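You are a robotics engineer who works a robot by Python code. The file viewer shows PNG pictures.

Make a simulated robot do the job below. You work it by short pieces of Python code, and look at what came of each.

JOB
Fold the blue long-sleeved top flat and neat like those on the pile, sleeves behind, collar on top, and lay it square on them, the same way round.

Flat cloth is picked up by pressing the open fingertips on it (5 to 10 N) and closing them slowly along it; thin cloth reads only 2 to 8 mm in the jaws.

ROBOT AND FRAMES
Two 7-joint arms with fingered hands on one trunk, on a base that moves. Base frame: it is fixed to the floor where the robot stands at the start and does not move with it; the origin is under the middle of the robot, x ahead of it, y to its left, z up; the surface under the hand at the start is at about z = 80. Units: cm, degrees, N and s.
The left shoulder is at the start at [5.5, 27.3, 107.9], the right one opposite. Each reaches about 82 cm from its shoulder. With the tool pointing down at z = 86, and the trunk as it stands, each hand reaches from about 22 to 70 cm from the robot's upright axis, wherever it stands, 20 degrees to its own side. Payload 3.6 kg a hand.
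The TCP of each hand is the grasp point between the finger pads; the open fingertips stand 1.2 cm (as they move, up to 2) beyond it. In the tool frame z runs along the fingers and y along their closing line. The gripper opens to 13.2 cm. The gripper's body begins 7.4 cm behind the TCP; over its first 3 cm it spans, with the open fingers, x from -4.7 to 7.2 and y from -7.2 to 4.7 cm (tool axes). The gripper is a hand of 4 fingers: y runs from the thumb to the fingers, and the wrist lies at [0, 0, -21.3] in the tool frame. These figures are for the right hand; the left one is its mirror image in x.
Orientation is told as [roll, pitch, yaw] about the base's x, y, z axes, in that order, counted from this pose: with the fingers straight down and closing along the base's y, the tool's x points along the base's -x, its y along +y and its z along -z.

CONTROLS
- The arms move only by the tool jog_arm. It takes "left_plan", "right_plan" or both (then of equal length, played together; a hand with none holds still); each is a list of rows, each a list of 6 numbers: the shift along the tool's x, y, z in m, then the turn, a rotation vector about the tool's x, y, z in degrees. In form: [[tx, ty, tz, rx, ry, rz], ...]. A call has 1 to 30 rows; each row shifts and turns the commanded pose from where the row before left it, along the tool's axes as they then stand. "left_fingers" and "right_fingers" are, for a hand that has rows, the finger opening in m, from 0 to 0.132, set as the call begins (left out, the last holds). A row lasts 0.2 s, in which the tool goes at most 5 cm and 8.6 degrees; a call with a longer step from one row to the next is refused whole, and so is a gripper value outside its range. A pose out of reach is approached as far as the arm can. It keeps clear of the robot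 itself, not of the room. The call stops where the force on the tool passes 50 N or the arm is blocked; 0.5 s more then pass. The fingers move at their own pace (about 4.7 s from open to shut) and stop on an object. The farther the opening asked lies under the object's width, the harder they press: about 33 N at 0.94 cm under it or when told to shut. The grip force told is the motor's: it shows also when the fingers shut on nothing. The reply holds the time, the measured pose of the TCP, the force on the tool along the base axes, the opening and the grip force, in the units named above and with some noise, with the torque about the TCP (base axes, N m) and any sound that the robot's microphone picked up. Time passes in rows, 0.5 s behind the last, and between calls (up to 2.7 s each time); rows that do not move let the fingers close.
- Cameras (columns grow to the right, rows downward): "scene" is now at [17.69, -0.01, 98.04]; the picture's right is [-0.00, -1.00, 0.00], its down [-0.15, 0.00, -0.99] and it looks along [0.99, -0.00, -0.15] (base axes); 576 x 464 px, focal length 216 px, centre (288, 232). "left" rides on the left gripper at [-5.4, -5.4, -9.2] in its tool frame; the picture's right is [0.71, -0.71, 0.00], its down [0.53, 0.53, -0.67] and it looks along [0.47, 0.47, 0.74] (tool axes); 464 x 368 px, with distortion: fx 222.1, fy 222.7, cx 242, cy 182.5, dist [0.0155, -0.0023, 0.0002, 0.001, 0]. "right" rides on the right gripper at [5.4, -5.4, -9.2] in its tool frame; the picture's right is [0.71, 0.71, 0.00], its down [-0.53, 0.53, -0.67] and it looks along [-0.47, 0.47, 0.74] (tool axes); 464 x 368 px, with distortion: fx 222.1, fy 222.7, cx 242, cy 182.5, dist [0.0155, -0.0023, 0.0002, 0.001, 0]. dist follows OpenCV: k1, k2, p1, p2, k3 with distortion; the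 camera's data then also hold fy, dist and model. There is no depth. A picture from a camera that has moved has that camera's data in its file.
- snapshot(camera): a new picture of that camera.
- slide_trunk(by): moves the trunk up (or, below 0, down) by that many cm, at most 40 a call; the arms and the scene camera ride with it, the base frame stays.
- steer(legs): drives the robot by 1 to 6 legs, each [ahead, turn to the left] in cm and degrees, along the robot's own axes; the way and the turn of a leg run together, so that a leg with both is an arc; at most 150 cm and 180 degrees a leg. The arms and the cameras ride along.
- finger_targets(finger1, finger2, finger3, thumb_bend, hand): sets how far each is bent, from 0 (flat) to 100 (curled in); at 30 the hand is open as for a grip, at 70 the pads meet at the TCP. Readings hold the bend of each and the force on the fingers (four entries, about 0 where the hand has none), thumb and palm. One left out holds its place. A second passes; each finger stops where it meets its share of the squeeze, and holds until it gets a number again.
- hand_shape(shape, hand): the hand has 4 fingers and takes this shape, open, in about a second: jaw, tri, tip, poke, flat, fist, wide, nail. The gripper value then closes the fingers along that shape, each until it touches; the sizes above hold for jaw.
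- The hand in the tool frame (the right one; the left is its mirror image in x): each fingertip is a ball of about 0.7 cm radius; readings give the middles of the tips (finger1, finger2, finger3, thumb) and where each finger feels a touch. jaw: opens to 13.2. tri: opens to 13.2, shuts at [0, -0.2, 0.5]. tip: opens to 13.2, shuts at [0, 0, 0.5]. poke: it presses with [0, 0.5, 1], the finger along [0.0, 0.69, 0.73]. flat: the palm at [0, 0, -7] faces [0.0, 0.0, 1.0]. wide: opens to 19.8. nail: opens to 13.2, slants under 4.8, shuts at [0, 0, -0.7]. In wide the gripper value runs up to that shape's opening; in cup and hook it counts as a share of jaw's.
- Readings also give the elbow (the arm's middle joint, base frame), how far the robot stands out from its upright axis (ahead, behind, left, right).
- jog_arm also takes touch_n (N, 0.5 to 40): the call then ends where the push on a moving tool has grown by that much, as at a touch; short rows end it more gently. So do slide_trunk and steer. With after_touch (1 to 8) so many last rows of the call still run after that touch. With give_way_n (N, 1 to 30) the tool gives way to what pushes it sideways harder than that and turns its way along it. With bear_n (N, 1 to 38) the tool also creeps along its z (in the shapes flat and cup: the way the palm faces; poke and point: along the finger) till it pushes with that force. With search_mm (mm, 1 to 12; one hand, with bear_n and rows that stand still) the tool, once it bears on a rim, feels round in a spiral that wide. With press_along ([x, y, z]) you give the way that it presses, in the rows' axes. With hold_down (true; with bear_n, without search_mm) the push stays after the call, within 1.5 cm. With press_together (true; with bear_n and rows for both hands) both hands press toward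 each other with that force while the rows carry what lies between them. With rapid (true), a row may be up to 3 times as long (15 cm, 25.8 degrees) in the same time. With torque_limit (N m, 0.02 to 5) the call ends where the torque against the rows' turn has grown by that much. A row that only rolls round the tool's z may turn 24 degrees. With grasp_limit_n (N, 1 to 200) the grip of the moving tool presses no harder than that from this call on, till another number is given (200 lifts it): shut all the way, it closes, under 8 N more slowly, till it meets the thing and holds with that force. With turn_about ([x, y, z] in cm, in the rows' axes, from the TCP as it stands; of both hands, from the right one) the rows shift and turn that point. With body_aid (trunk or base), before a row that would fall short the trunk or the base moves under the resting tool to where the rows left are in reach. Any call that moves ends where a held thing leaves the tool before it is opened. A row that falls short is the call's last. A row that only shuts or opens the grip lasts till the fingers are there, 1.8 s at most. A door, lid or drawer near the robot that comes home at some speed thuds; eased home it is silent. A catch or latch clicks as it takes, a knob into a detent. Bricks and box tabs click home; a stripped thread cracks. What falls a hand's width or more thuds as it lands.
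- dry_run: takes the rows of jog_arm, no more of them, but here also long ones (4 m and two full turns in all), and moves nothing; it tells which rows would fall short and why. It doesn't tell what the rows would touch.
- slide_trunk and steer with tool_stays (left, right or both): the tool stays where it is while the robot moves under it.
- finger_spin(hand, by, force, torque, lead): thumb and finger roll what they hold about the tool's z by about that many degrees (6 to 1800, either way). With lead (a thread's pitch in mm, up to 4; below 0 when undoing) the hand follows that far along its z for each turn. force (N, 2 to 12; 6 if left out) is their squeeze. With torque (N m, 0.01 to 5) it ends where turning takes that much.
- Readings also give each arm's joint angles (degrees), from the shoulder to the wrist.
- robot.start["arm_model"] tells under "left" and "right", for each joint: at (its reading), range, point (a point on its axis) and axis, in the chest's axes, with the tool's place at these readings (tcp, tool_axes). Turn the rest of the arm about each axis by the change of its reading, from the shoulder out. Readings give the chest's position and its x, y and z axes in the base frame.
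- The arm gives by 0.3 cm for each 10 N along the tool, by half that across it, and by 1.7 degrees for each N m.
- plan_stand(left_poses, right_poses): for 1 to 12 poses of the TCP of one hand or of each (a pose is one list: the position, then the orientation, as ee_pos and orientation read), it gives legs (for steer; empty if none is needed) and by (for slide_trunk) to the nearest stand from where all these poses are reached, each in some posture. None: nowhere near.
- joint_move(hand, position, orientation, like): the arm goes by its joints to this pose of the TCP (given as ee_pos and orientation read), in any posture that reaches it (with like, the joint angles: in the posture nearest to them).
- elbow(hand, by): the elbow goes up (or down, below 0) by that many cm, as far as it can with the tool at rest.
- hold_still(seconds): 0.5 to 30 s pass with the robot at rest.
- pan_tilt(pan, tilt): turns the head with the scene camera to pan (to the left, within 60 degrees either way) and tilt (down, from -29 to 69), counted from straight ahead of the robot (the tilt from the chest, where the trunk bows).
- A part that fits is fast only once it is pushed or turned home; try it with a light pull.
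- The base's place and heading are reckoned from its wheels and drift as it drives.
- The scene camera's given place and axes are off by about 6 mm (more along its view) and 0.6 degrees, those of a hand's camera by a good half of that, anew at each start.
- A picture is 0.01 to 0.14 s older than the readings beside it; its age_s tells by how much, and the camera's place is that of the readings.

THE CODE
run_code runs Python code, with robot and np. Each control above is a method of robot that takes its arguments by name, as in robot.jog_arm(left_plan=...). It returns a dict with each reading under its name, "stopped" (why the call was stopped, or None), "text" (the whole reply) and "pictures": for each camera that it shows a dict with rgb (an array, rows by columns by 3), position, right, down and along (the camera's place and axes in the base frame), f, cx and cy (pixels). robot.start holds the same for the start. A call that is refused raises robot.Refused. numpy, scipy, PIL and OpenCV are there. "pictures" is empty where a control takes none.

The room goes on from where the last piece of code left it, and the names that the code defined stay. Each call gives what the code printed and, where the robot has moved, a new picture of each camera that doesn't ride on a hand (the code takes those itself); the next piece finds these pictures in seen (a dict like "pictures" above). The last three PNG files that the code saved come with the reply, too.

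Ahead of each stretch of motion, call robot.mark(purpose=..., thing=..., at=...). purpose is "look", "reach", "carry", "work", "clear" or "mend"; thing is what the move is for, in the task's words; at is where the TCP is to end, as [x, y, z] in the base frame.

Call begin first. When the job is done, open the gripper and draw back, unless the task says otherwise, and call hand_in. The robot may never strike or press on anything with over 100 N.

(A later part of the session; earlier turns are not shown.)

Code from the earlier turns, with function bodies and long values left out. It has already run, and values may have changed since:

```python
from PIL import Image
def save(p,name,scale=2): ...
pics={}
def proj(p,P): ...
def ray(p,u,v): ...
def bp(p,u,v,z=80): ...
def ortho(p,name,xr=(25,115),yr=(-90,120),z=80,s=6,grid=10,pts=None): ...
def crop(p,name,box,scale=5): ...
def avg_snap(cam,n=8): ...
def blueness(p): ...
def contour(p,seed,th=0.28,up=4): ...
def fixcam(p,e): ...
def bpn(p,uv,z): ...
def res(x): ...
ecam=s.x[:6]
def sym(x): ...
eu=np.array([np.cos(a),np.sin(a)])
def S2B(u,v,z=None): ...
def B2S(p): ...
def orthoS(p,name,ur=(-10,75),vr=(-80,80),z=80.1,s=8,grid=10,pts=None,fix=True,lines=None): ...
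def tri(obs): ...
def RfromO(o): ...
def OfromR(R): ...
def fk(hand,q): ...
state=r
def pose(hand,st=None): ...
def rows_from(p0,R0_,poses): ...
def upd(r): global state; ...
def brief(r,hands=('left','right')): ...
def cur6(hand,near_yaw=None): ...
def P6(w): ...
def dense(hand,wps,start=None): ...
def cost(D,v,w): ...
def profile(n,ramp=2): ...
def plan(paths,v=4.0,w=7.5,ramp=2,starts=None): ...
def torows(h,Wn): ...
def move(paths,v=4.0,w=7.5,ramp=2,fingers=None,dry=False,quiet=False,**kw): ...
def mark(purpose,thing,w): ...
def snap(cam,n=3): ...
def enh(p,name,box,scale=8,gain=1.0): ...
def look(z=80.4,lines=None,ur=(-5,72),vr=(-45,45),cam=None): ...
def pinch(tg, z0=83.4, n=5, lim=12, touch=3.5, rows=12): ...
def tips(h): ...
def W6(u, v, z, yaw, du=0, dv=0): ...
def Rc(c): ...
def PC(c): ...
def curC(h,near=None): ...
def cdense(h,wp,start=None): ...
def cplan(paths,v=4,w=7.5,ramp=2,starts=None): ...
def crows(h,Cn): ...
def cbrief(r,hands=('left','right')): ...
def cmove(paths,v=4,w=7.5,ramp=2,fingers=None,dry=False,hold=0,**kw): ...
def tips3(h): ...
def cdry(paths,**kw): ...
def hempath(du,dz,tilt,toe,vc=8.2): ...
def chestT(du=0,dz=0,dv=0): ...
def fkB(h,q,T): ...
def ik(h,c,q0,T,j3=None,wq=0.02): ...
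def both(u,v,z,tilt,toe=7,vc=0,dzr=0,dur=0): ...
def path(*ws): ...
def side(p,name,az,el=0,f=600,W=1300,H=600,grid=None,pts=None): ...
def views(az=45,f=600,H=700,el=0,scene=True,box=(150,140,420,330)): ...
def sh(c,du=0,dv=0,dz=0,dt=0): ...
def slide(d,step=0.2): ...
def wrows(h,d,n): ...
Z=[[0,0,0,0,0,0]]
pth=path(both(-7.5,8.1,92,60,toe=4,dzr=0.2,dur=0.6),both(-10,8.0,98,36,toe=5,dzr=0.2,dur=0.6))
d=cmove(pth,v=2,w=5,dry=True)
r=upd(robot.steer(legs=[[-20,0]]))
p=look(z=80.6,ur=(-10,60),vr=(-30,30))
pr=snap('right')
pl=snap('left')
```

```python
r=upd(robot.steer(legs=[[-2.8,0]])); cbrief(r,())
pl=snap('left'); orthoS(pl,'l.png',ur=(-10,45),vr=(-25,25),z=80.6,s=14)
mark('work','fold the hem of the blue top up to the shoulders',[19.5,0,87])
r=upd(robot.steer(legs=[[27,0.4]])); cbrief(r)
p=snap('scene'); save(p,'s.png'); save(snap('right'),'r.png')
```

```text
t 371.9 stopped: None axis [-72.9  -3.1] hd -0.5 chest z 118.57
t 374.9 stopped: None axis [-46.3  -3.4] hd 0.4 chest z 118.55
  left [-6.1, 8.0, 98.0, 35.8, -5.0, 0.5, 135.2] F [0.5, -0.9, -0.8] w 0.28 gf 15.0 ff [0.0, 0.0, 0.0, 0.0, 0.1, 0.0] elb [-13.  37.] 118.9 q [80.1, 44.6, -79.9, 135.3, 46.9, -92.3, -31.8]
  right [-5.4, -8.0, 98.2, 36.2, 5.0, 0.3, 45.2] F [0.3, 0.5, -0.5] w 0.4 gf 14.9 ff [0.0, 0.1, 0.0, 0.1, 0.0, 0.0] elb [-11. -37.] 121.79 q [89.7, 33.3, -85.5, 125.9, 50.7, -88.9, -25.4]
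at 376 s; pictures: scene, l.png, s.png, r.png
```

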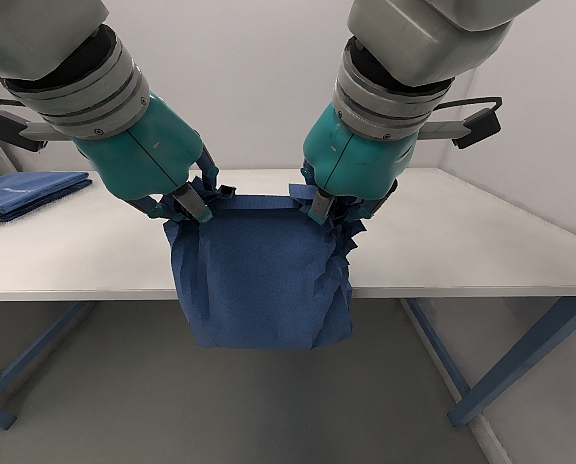

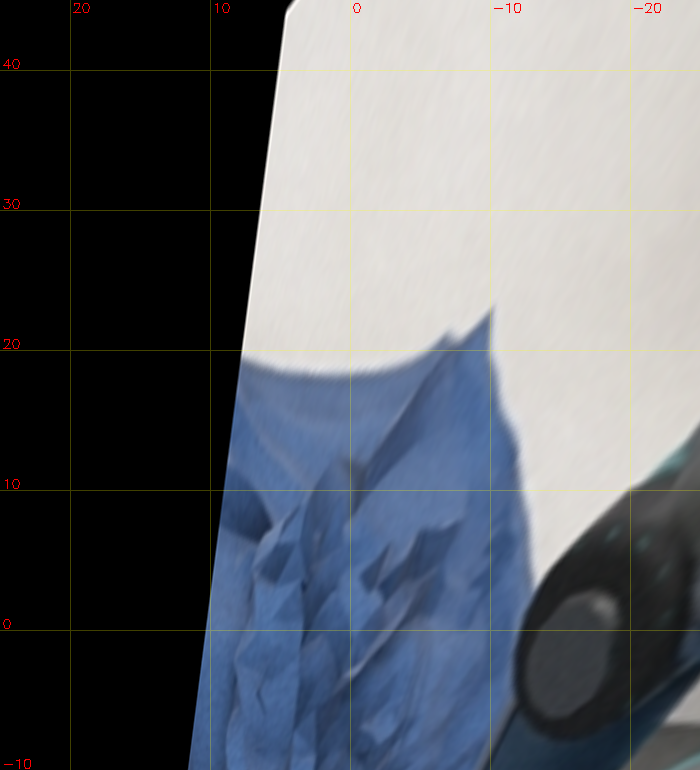

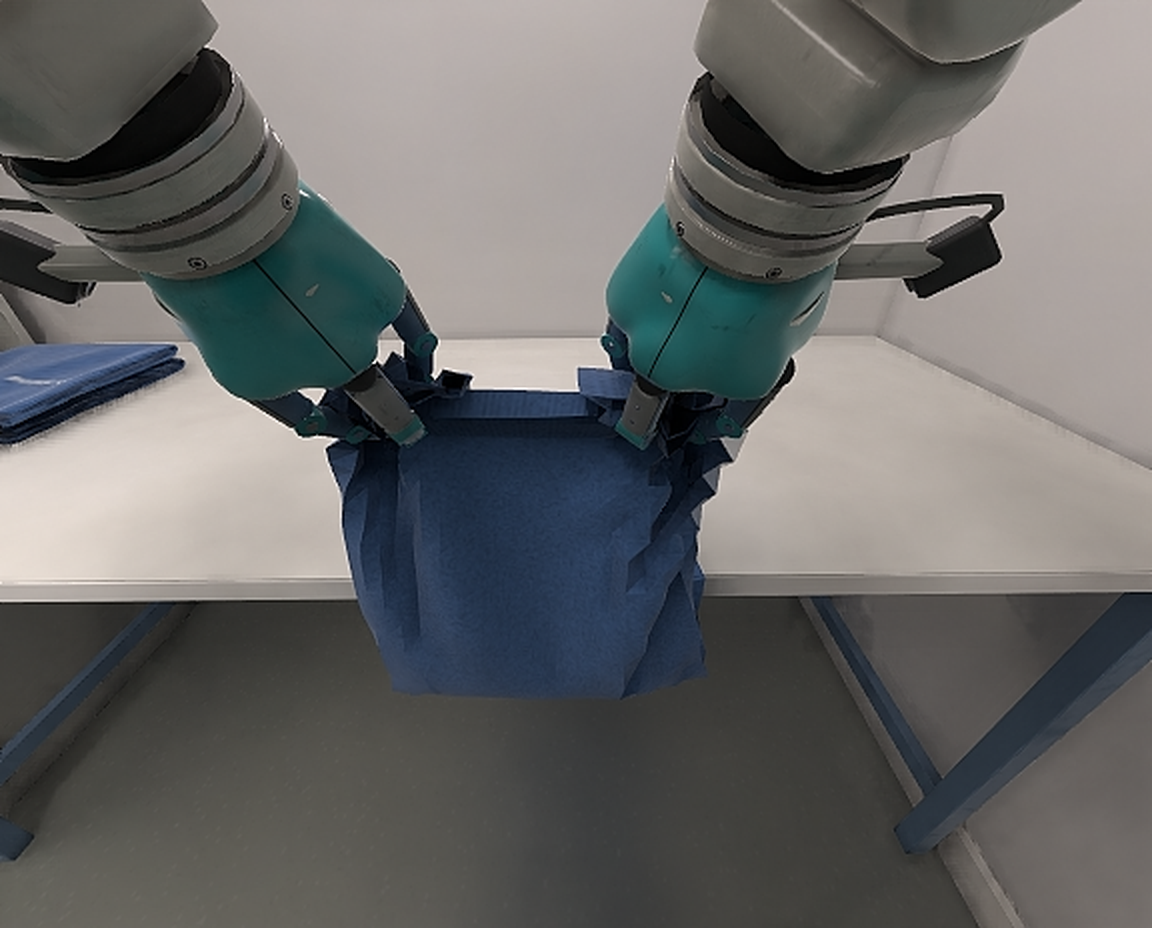

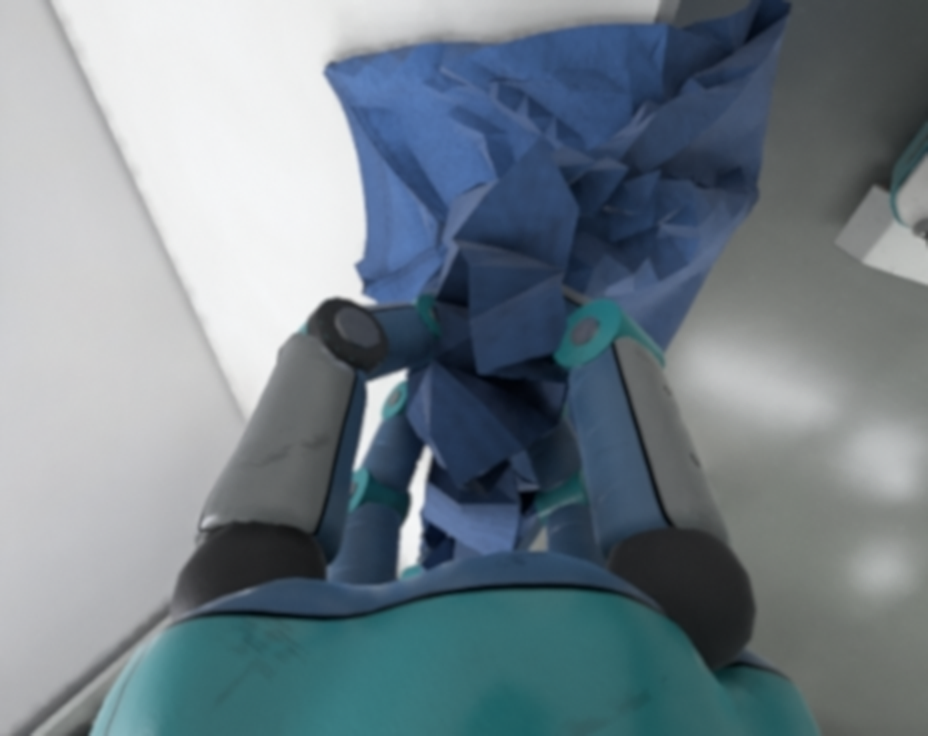

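```python
pr=snap('right'); pl=snap('left'); pics['loop']=(snap('scene'),pl,pr)
orthoS(pl,'l.png',ur=(-15,35),vr=(-25,25),z=80.6,s=16,grid=5); orthoS(pr,'r.png',ur=(-15,35),vr=(-25,25),z=80.8,s=16,grid=5)
save(pl,'s.png')
```

```text
at 376 s; pictures: l.png, r.png, s.png
```

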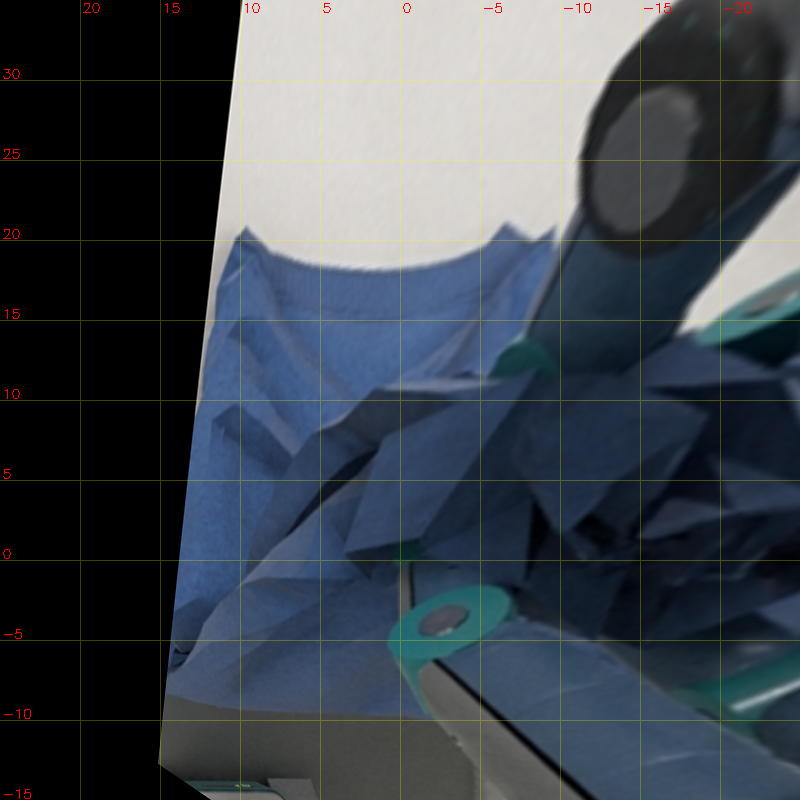

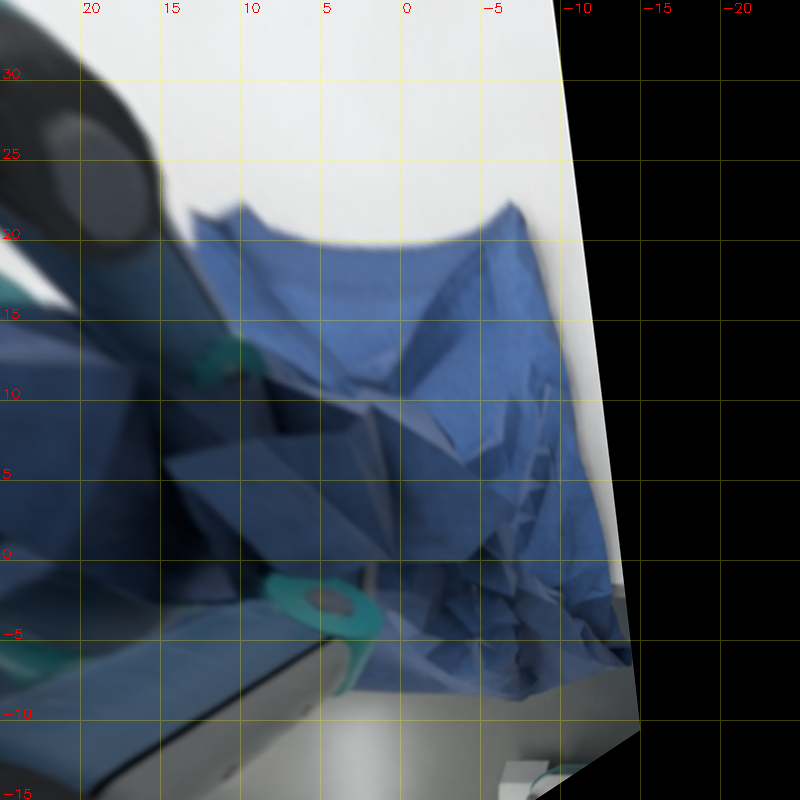

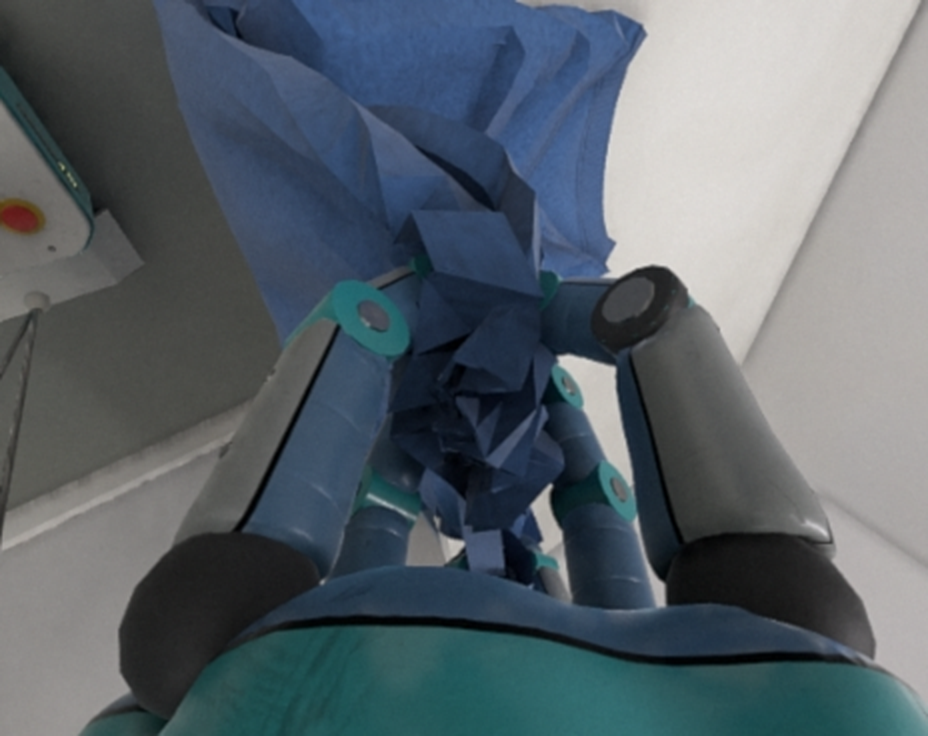

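```python
mark('work','lay the hem of the blue top on the shoulders',[14,1.2,82])
r=upd(robot.steer(legs=[[12,-0.3]])); cbrief(r,())
pth=path(both(10.8,8.0,92.5,12,toe=3,vc=0.8,dzr=0.2,dur=0.6),both(13.8,8.0,86.5,0,toe=0,vc=1.2,dzr=0.3,dur=0.6))
d=cmove({h:pth[h]+[sh(pth[h][-1],0,0,-5),sh(pth[h][-1],5.5,0,-5)] for h in pth},v=2,w=5,dry=True)
if 'every row is in reach' in d['text']:
    r=cmove(pth,v=1.5,w=4)
    pr=snap('right'); pl=snap('left'); save(snap('scene'),'s.png')
    orthoS(pl,'l.png',ur=(-5,30),vr=(-20,20),z=80.6,s=20,grid=5); orthoS(pr,'r.png',ur=(-5,30),vr=(-20,20),z=80.8,s=20,grid=5)
```

```text
t 377.6 stopped: None axis [-34.4  -3.3] hd -0.4 chest z 118.56
16 rows: every row is in reach
left fingertips at the last pose, as now bent (base frame): [[56.9, 9.4, 80.7], [56.8, 7.9, 80.9], [58.4, 8.1, 80.8], [58.3, 9.5, 80.9]]
right fingertips at the last pose, as now bent (base frame): [[58.5, -7.9, 81.1], [58.4, -6.3, 81.2], [60.1, -6.1, 81.2], [59.9, -7.7, 81.2]]
t 381.0 stopped: None axis [-34.4  -3.3] hd -0.5 chest z 118.56
  left [13.8, 9.1, 86.5, -0.2, -0.0, -0.2, 135.2] F [-0.8, 0.1, -0.3] w 0.28 gf 14.8 ff [0.0, 0.0, 0.0, 0.1, 0.0, 0.0] elb [-1. 34.] 113.7 q [73.2, 35.6, -77.6, 85.8, 80.1, -79.4, -69.8]
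  right [14.4, -6.8, 86.8, 0.2, 0.0, 0.2, 45.1] F [-1.5, 0.7, 0.5] w 0.4 gf 14.4 ff [0.0, 0.0, 0.0, 0.1, 0.0, 0.0] elb [  0. -32.] 114.4 q [79.8, 20.1, -81.1, 71.5, 83.2, -78.1, -68.4]
at 381 s; pictures: scene, s.png, l.png, r.png
```

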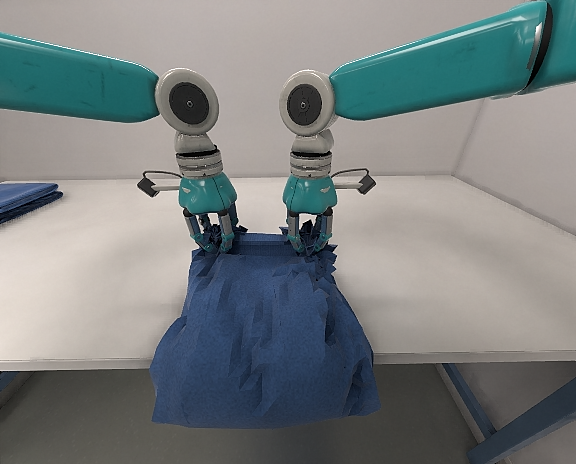

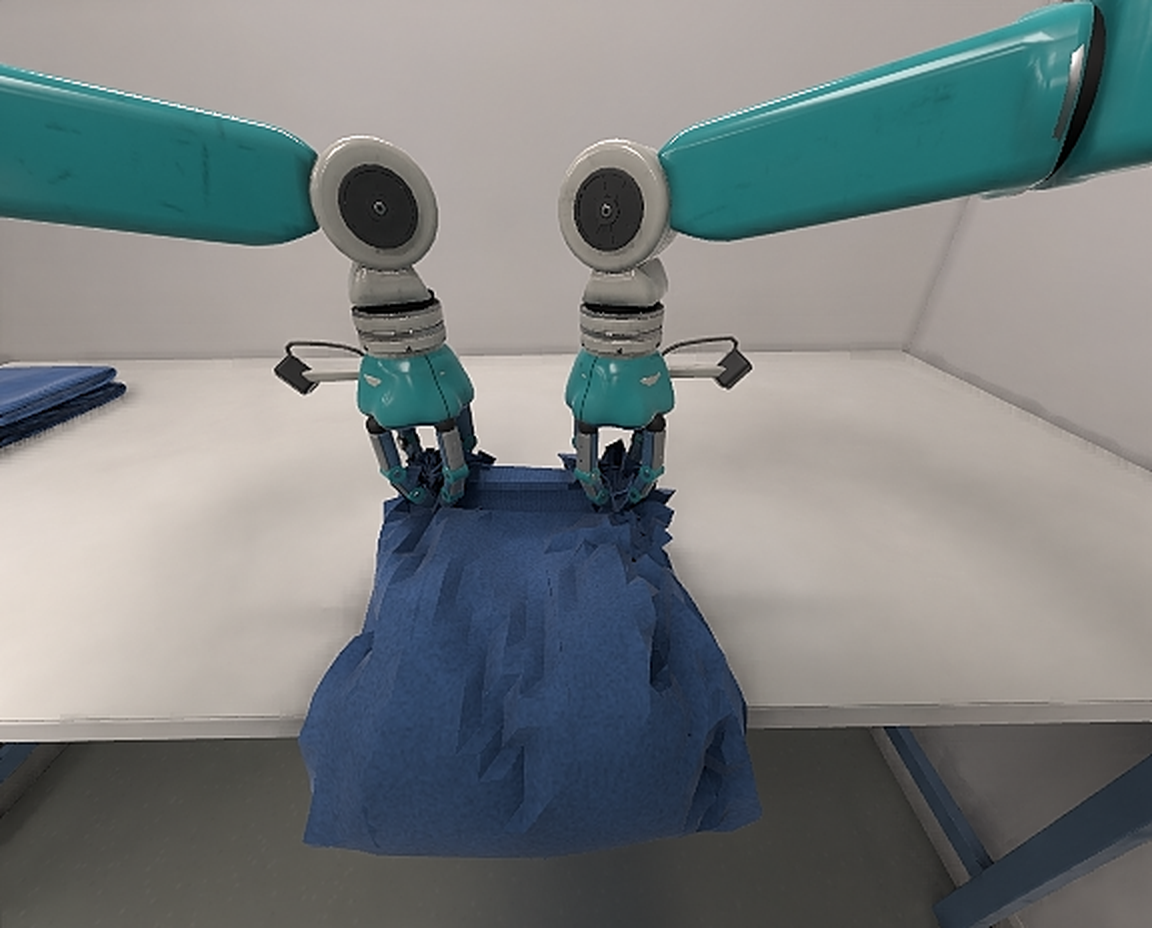

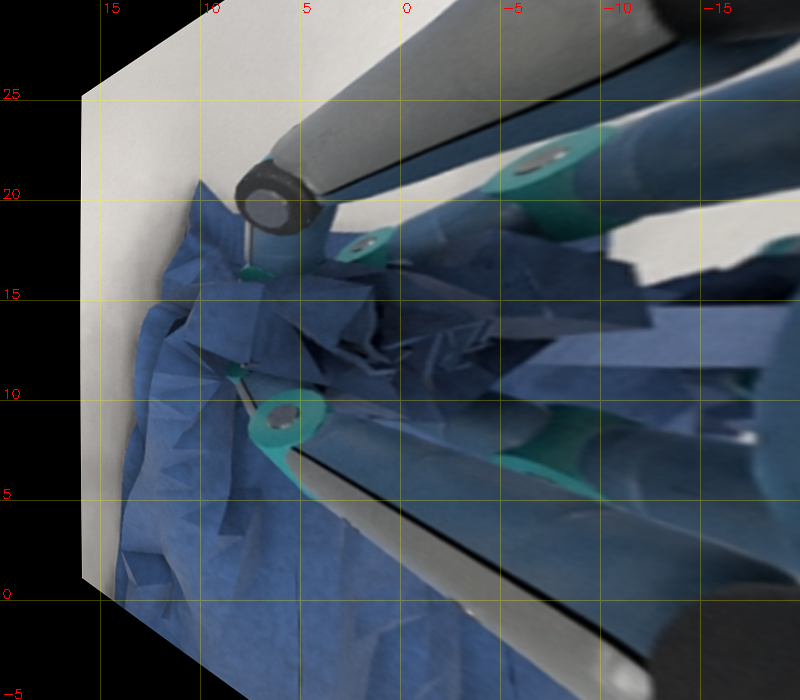

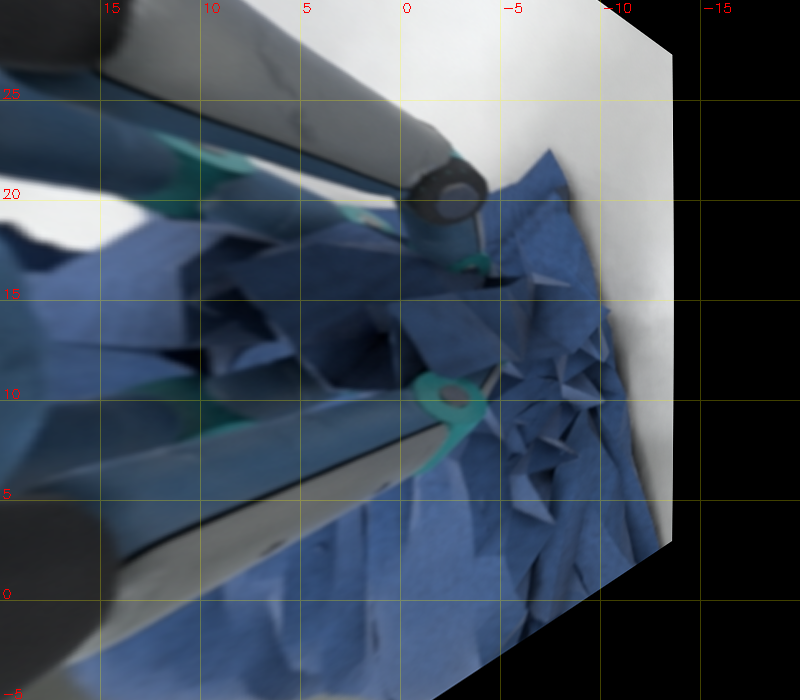

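```python
mark('work','slide the folded blue top back onto the table',[19.2,1.2,81.5])
r=cmove(path(both(13.9,8.0,82.6,0,toe=0,vc=1.2,dzr=0.3,dur=0.6)),v=1.2,ramp=1)
r=upd(robot.jog_arm(left_plan=Z*7,right_plan=Z*7,bear_n=15)); cbrief(r)
r=upd(robot.jog_arm(left_plan=Z*2+wrows('left',[2.6,0,0],12),right_plan=Z*2+wrows('right',[2.6,0,0],12),bear_n=15)); cbrief(r)
pr=snap('right'); pl=snap('left'); save(snap('scene'),'s.png')
orthoS(pl,'l.png',ur=(-5,30),vr=(-20,20),z=80.6,s=20,grid=5); orthoS(pr,'r.png',ur=(-5,30),vr=(-20,20),z=80.8,s=20,grid=5)
```

```text
t 382.3 stopped: None axis [-34.4  -3.3] hd -0.5 chest z 118.58
  left [13.9, 9.2, 82.9, 0.4, 0.0, 0.1, 135.0] F [-0.1, -0.2, 5.3] w 0.28 gf 15.0 ff [0.0, 0.1, 0.1, 0.0, 0.0, 0.0] elb [-1. 33.] 111.71 q [70.3, 33.3, -79.3, 82.3, 76.9, -76.2, -71.0]
  right [14.6, -6.8, 83.3, -0.0, 0.0, 0.1, 45.1] F [1.0, -0.1, 8.7] w 0.42 gf 15.6 ff [0.0, 0.0, 0.0, 0.1, 0.1, 0.0] elb [ -0. -31.] 112.29 q [76.8, 17.4, -82.2, 66.6, 81.3, -75.5, -70.8]
t 384.0 stopped: None axis [-34.4  -3.3] hd -0.5 chest z 118.56
  left [14.0, 9.1, 82.4, 0.4, 0.0, 0.0, 135.1] F [-1.2, 0.4, 14.2] w 0.28 gf 14.9 ff [0.0, 0.1, 0.0, 0.0, 0.1, 0.1] elb [-1. 33.] 111.41 q [69.8, 32.8, -79.3, 81.3, 76.5, -75.8, -71.4]
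  right [14.6, -6.8, 83.1, 0.1, 0.0, -0.1, 45.1] F [1.5, 0.6, 13.1] w 0.42 gf 15.1 ff [0.0, 0.0, 0.1, 0.0, 0.0, 0.0] elb [ -0. -30.] 112.11 q [76.6, 17.0, -82.3, 65.9, 81.1, -75.5, -71.0]
t 387.4 stopped: None axis [-34.4  -3.3] hd -0.5 chest z 118.56
  left [16.0, 9.1, 82.2, -0.1, 0.0, 0.0, 134.9] F [-8.1, -0.4, 13.4] w 0.28 gf 15.5 ff [0.1, 0.0, 0.0, 0.0, 0.0, 0.1] elb [-1. 31.] 111.2 q [70.4, 29.9, -78.6, 73.4, 78.3, -75.9, -77.0]
  right [16.5, -6.7, 82.9, -0.8, 0.0, -0.1, 45.3] F [-8.6, -0.4, 13.6] w 0.42 gf 14.9 ff [0.1, 0.0, 0.0, 0.0, 0.1, 0.0] elb [ -0. -29.] 111.8 q [76.8, 13.4, -81.2, 56.2, 82.7, -76.0, -77.8]
at 389 s; pictures: scene, s.png, l.png, r.png
```

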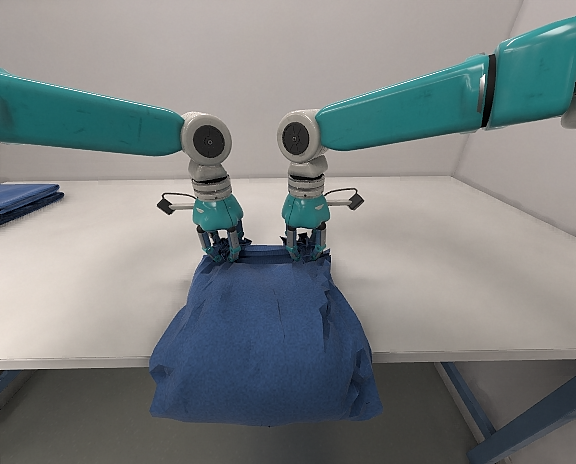

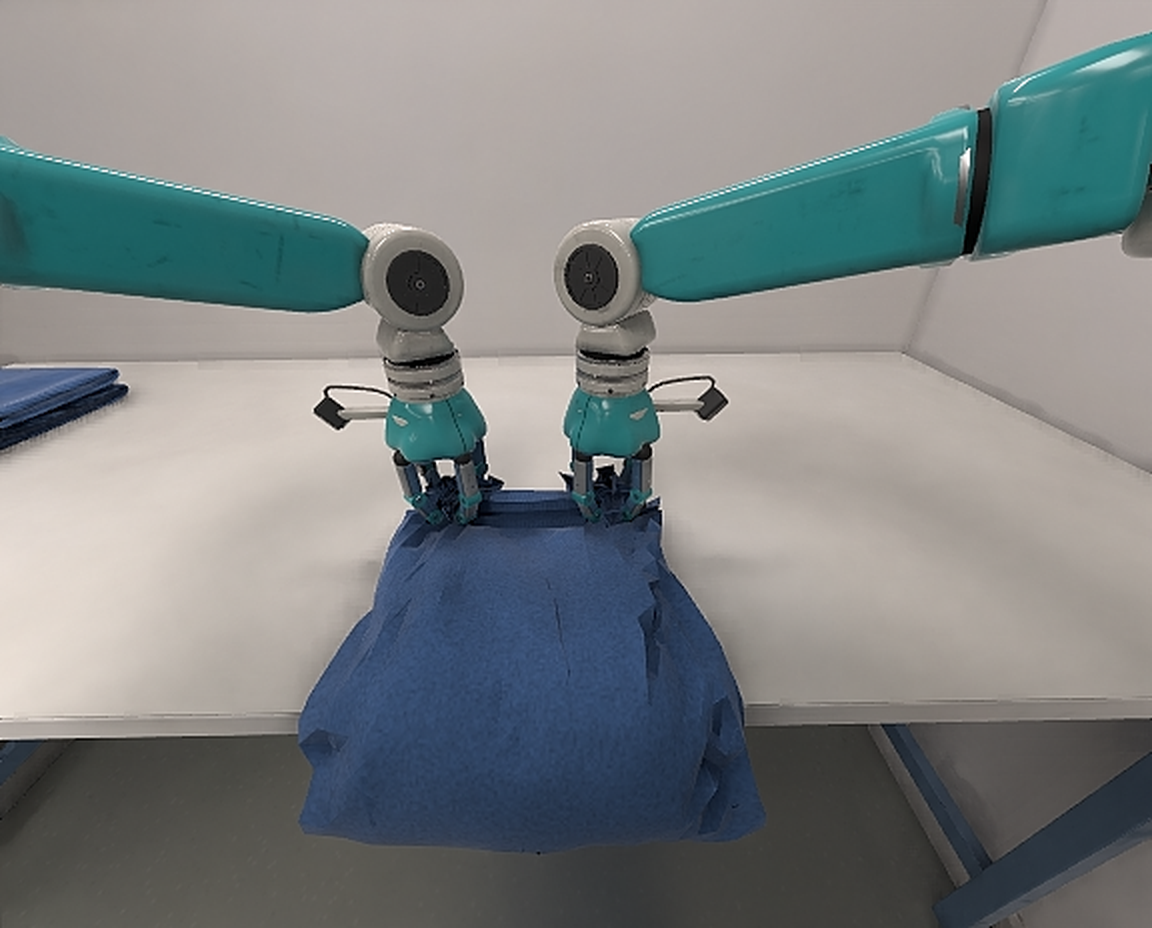

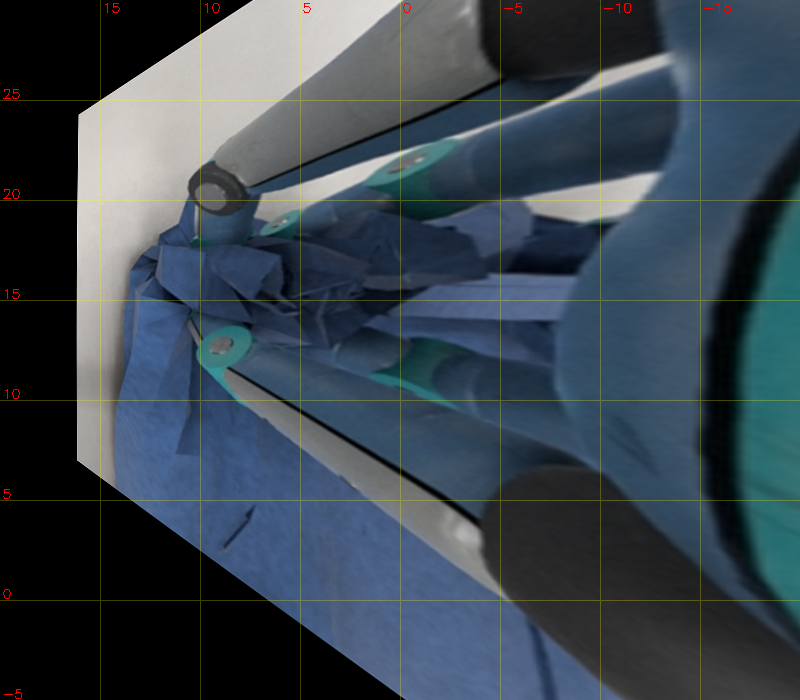

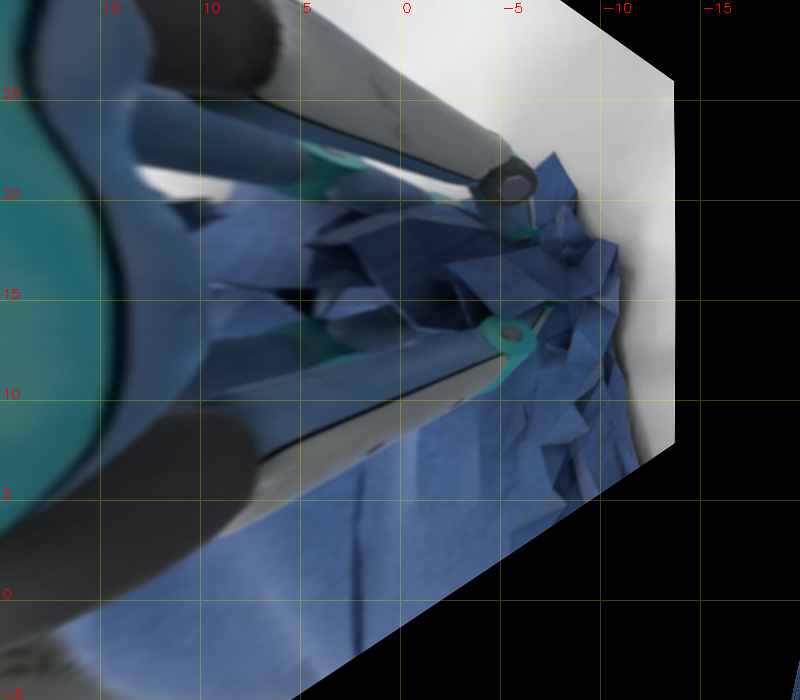

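```python
mark('work','lay the hem of the blue top on the shoulders',[14,1.2,83])
r=upd(robot.jog_arm(left_plan=wrows('left',[-2.7,0,0.25],9)+wrows('left',[0,0,1.2],2),right_plan=wrows('right',[-2.7,0,0.25],9)+wrows('right',[0,0,1.2],2))); cbrief(r)
mark('clear','let go of the hem',[19,1.2,92])
r=upd(robot.jog_arm(left_plan=Z*8,right_plan=Z*8,left_fingers=0.055,right_fingers=0.055)); cbrief(r)
pr=snap('right'); pl=snap('left'); crop(snap('scene'),'s.png',(130,170,400,440),4)
orthoS(pl,'l.png',ur=(-5,30),vr=(-20,20),z=82,s=20,grid=5); orthoS(pr,'r.png',ur=(-5,30),vr=(-20,20),z=82,s=20,grid=5)
```

```text
t 391.4 stopped: None axis [-34.4  -3.3] hd -0.4 chest z 118.55
  left [13.8, 9.2, 82.9, 0.2, 0.0, 0.1, 135.1] F [0.7, 0.2, 0.6] w 0.28 gf 14.9 ff [0.0, 0.1, 0.0, 0.1, 0.0, 0.0] elb [-1. 33.] 111.59 q [69.9, 33.5, -78.6, 83.0, 76.5, -76.9, -70.7]
  right [14.4, -6.8, 83.6, -0.3, 0.0, -0.1, 45.1] F [0.9, 1.0, 2.2] w 0.42 gf 15.4 ff [0.0, 0.0, 0.1, 0.0, 0.0, 0.0] elb [ -0. -31.] 112.29 q [76.6, 17.6, -81.4, 67.6, 80.7, -76.7, -70.1]
t 394.2 stopped: None axis [-34.4  -3.3] hd -0.4 chest z 118.56
  left [13.8, 9.2, 82.9, 0.1, 0.0, 0.1, 135.1] F [0.0, 0.9, -0.2] w 3.9 gf 0.9 ff [0.1, 0.0, 0.1, 0.0, 0.0, 0.1] elb [-1. 33.] 111.59 q [69.9, 33.4, -78.6, 82.9, 76.5, -76.9, -70.7]
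  right [14.3, -6.8, 83.5, -0.4, 0.0, -0.3, 45.1] F [-0.4, 0.3, 0.6] w 5.6 gf 0.1 ff [0.0, 0.1, 0.0, 0.0, 0.1, 0.0] elb [ -0. -31.] 112.29 q [76.6, 17.5, -81.4, 67.5, 80.8, -76.8, -70.2]
at 394 s; pictures: scene, s.png, l.png, r.png
```

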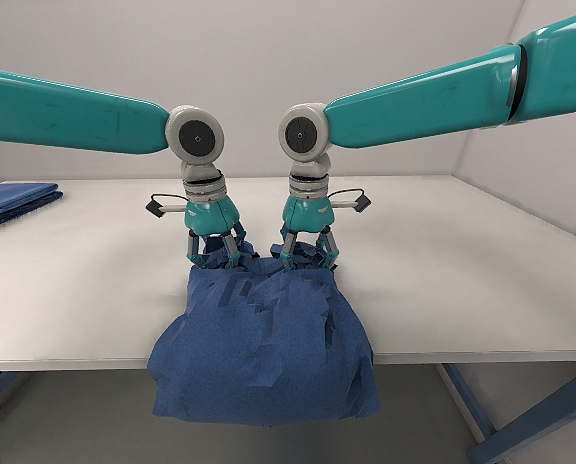

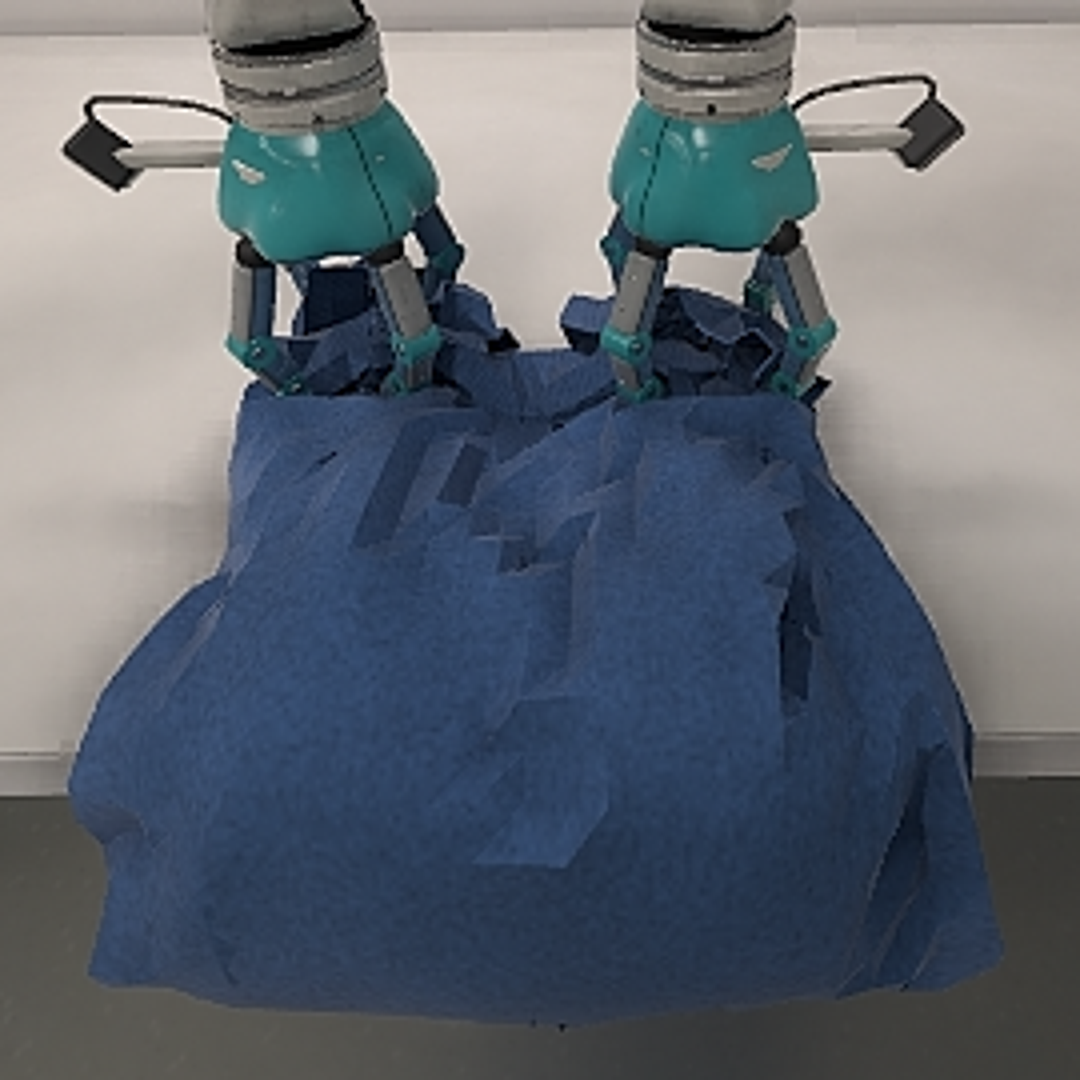

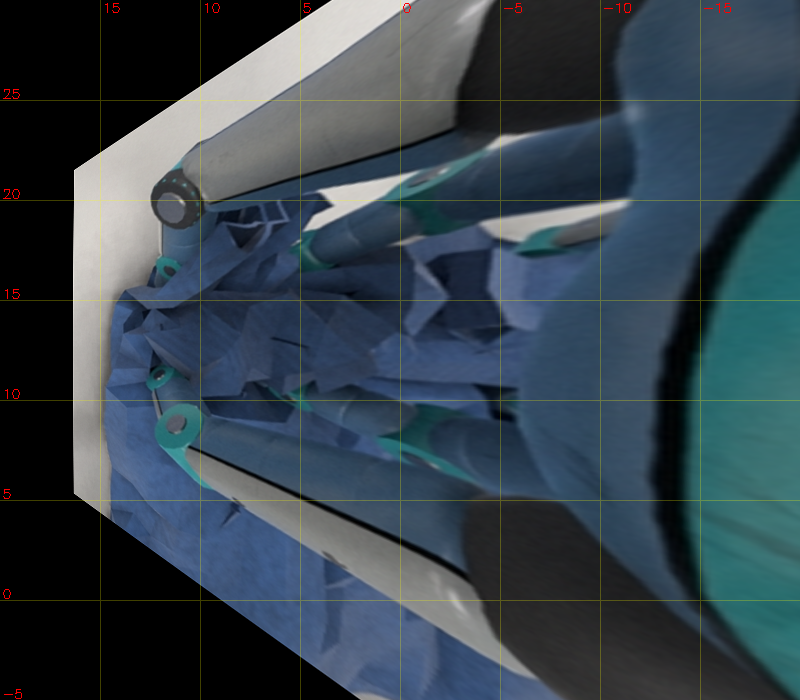

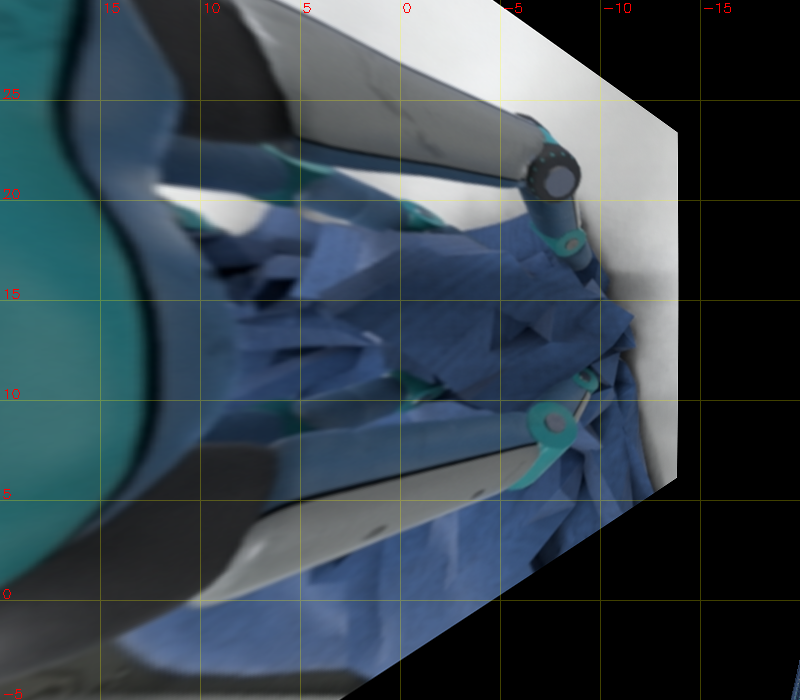

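```python
r=cmove(path(both(15.8,8.1,84.0,0,toe=0,vc=1.2,dzr=0.4,dur=0.6),both(19.3,8.4,85.8,3,toe=0,vc=1.2,dzr=0.4,dur=0.6),both(19.0,9.5,92,10,toe=2,vc=1.0,dzr=0.4,dur=0.6),both(12,13,96,20,toe=5,vc=0.5,dzr=0.3,dur=0.6)),v=1.6,w=4,fingers={'left':6.5,'right':6.5})
pr=snap('right'); pl=snap('left'); p=snap('scene'); pics['half']=(p,pl,pr); crop(p,'s.png',(100,150,440,450),3)
save(pl,'l.png'); save(pr,'r.png')
```

```text
t 397.9 stopped: None axis [-34.4  -3.3] hd -0.4 chest z 118.6
  left [12.0, 13.6, 96.0, 20.0, -5.0, 0.1, 135.0] F [0.2, 0.7, -0.3] w 6.4 gf 0.0 ff [0.0, 0.0, 0.1, 0.0, 0.0, 0.0] elb [-4. 42.] 119.2 q [76.1, 54.0, -74.1, 117.0, 66.3, -79.5, -58.6]
  right [12.6, -12.6, 96.3, 20.3, 5.0, 0.0, 45.1] F [0.1, -0.7, 0.6] w 6.5 gf 0.0 ff [0.0, 0.0, 0.0, 0.0, 0.0, 0.0] elb [ -1. -41.] 120.6 q [84.5, 40.7, -79.8, 108.5, 68.0, -78.6, -52.5]
at 398 s; pictures: scene, s.png, l.png, r.png
```

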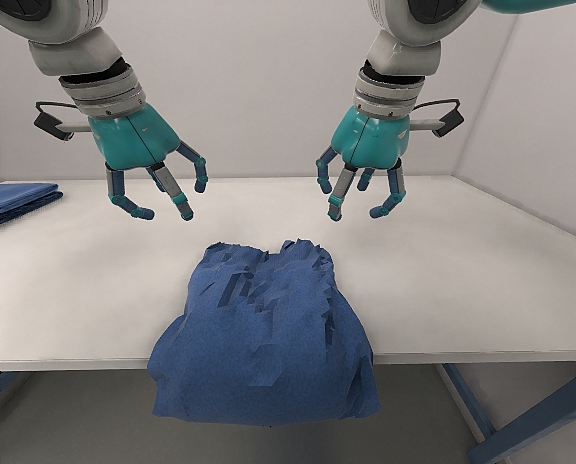

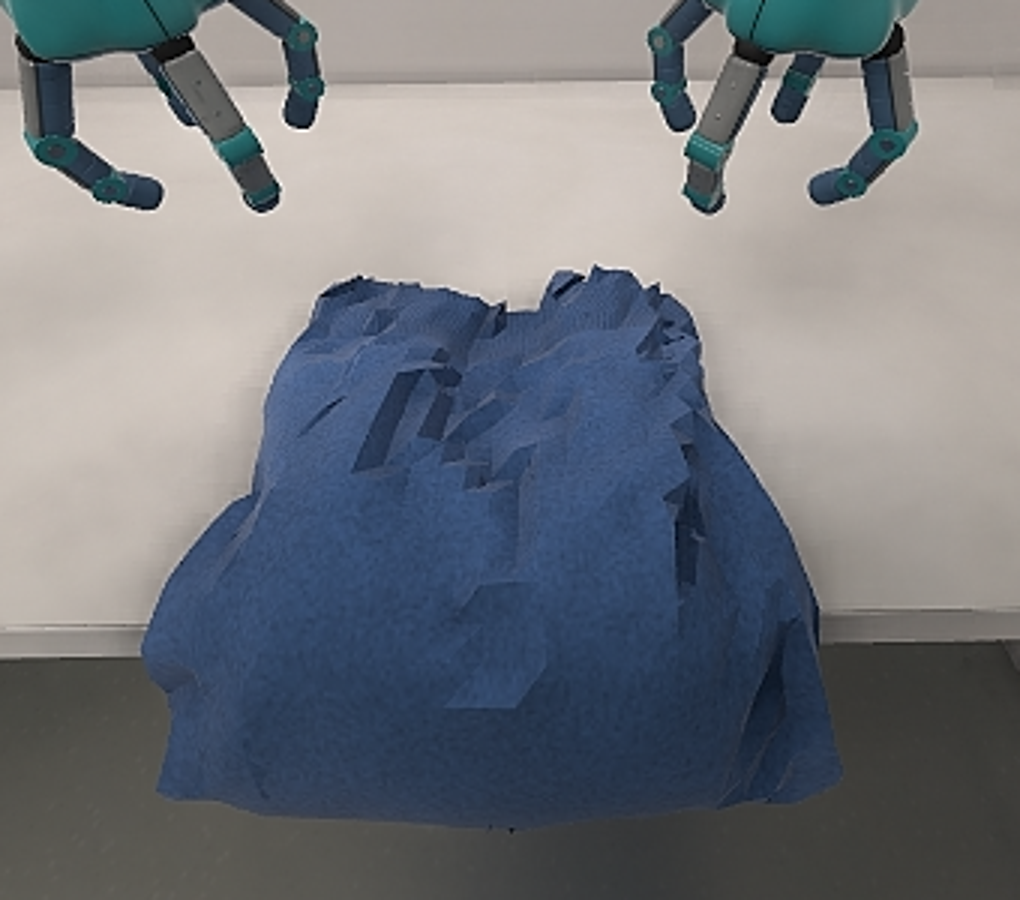

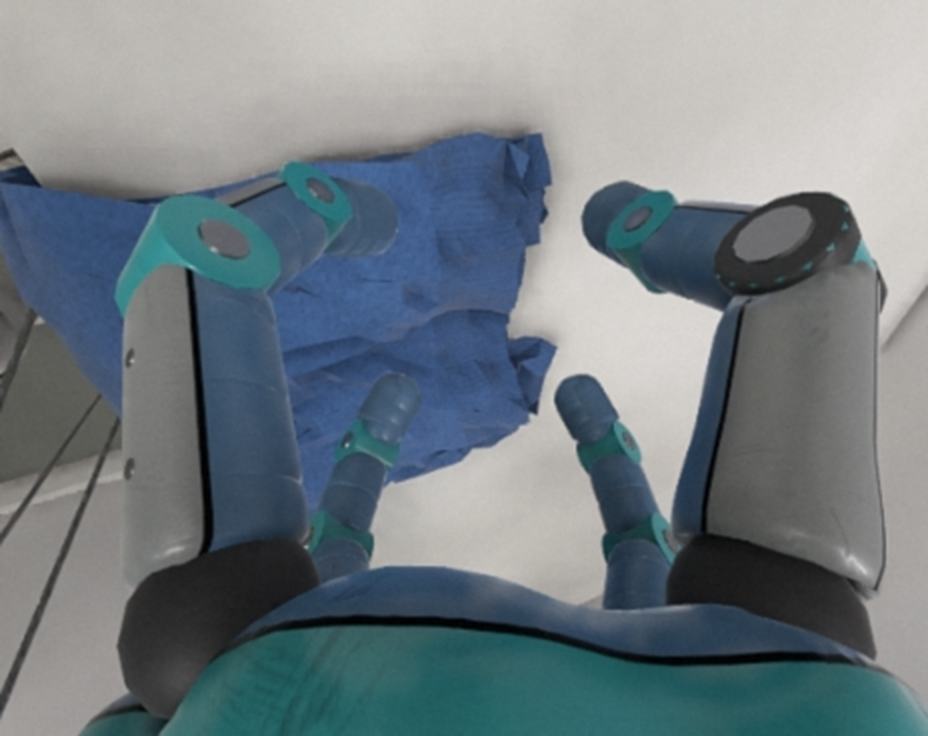

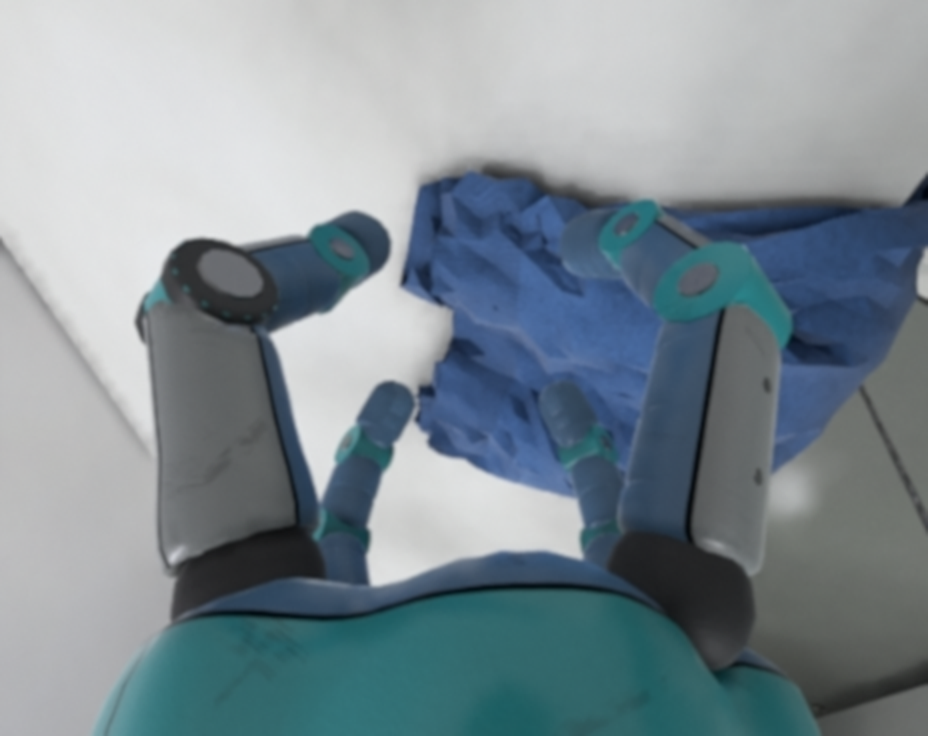

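```python
p,pl,pr=pics['half']
a=orthoS(pl,None,ur=(-12,28),vr=(-18,20),z=83,s=16,grid=5); b=orthoS(pr,None,ur=(-12,28),vr=(-18,20),z=83.2,s=16,grid=5)
Image.fromarray(np.hstack([a,b])).save('l.png')
orthoS(p,'o1.png',ur=(-15,28),vr=(-20,22),z=83,s=20,grid=5)
q=fixcam(p,ecam); print('cam',B2S(q['position']),q['position'][2])
def hit_u(q,x,y,u):
    d=ray(q,x,y); C=np.array(q['position']); t=(u-B2S(C)[0])/(d[:2]@eu); P=C+t*d; return np.r_[B2S(P),P[2]].round(1)
for nm,(x,y) in {'L corner':(153,415),'mid':(268,426),'R corner':(381,408)}.items():
    print(nm,[hit_u(q,x,y,u) for u in (-3,-5,-7,-9)])
```

```text
cam [-17.4654606   -3.06201083] 108.88346400160977
L corner [array([-3. , 19.6, 64.1]), array([-5. , 16.5, 70.3]), array([-7. , 13.4, 76.5]), array([-9. , 10.2, 82.7])]
mid [array([-3. ,  0.8, 57.8]), array([-5. ,  0.3, 64.9]), array([-7. , -0.2, 72. ]), array([-9. , -0.8, 79. ])]
R corner [array([ -3. , -18.3,  64.8]), array([ -5. , -16.2,  70.9]), array([ -7. , -14.1,  77. ]), array([ -9. , -12. ,  83.1])]
at 398 s; pictures: l.png, o1.png
```

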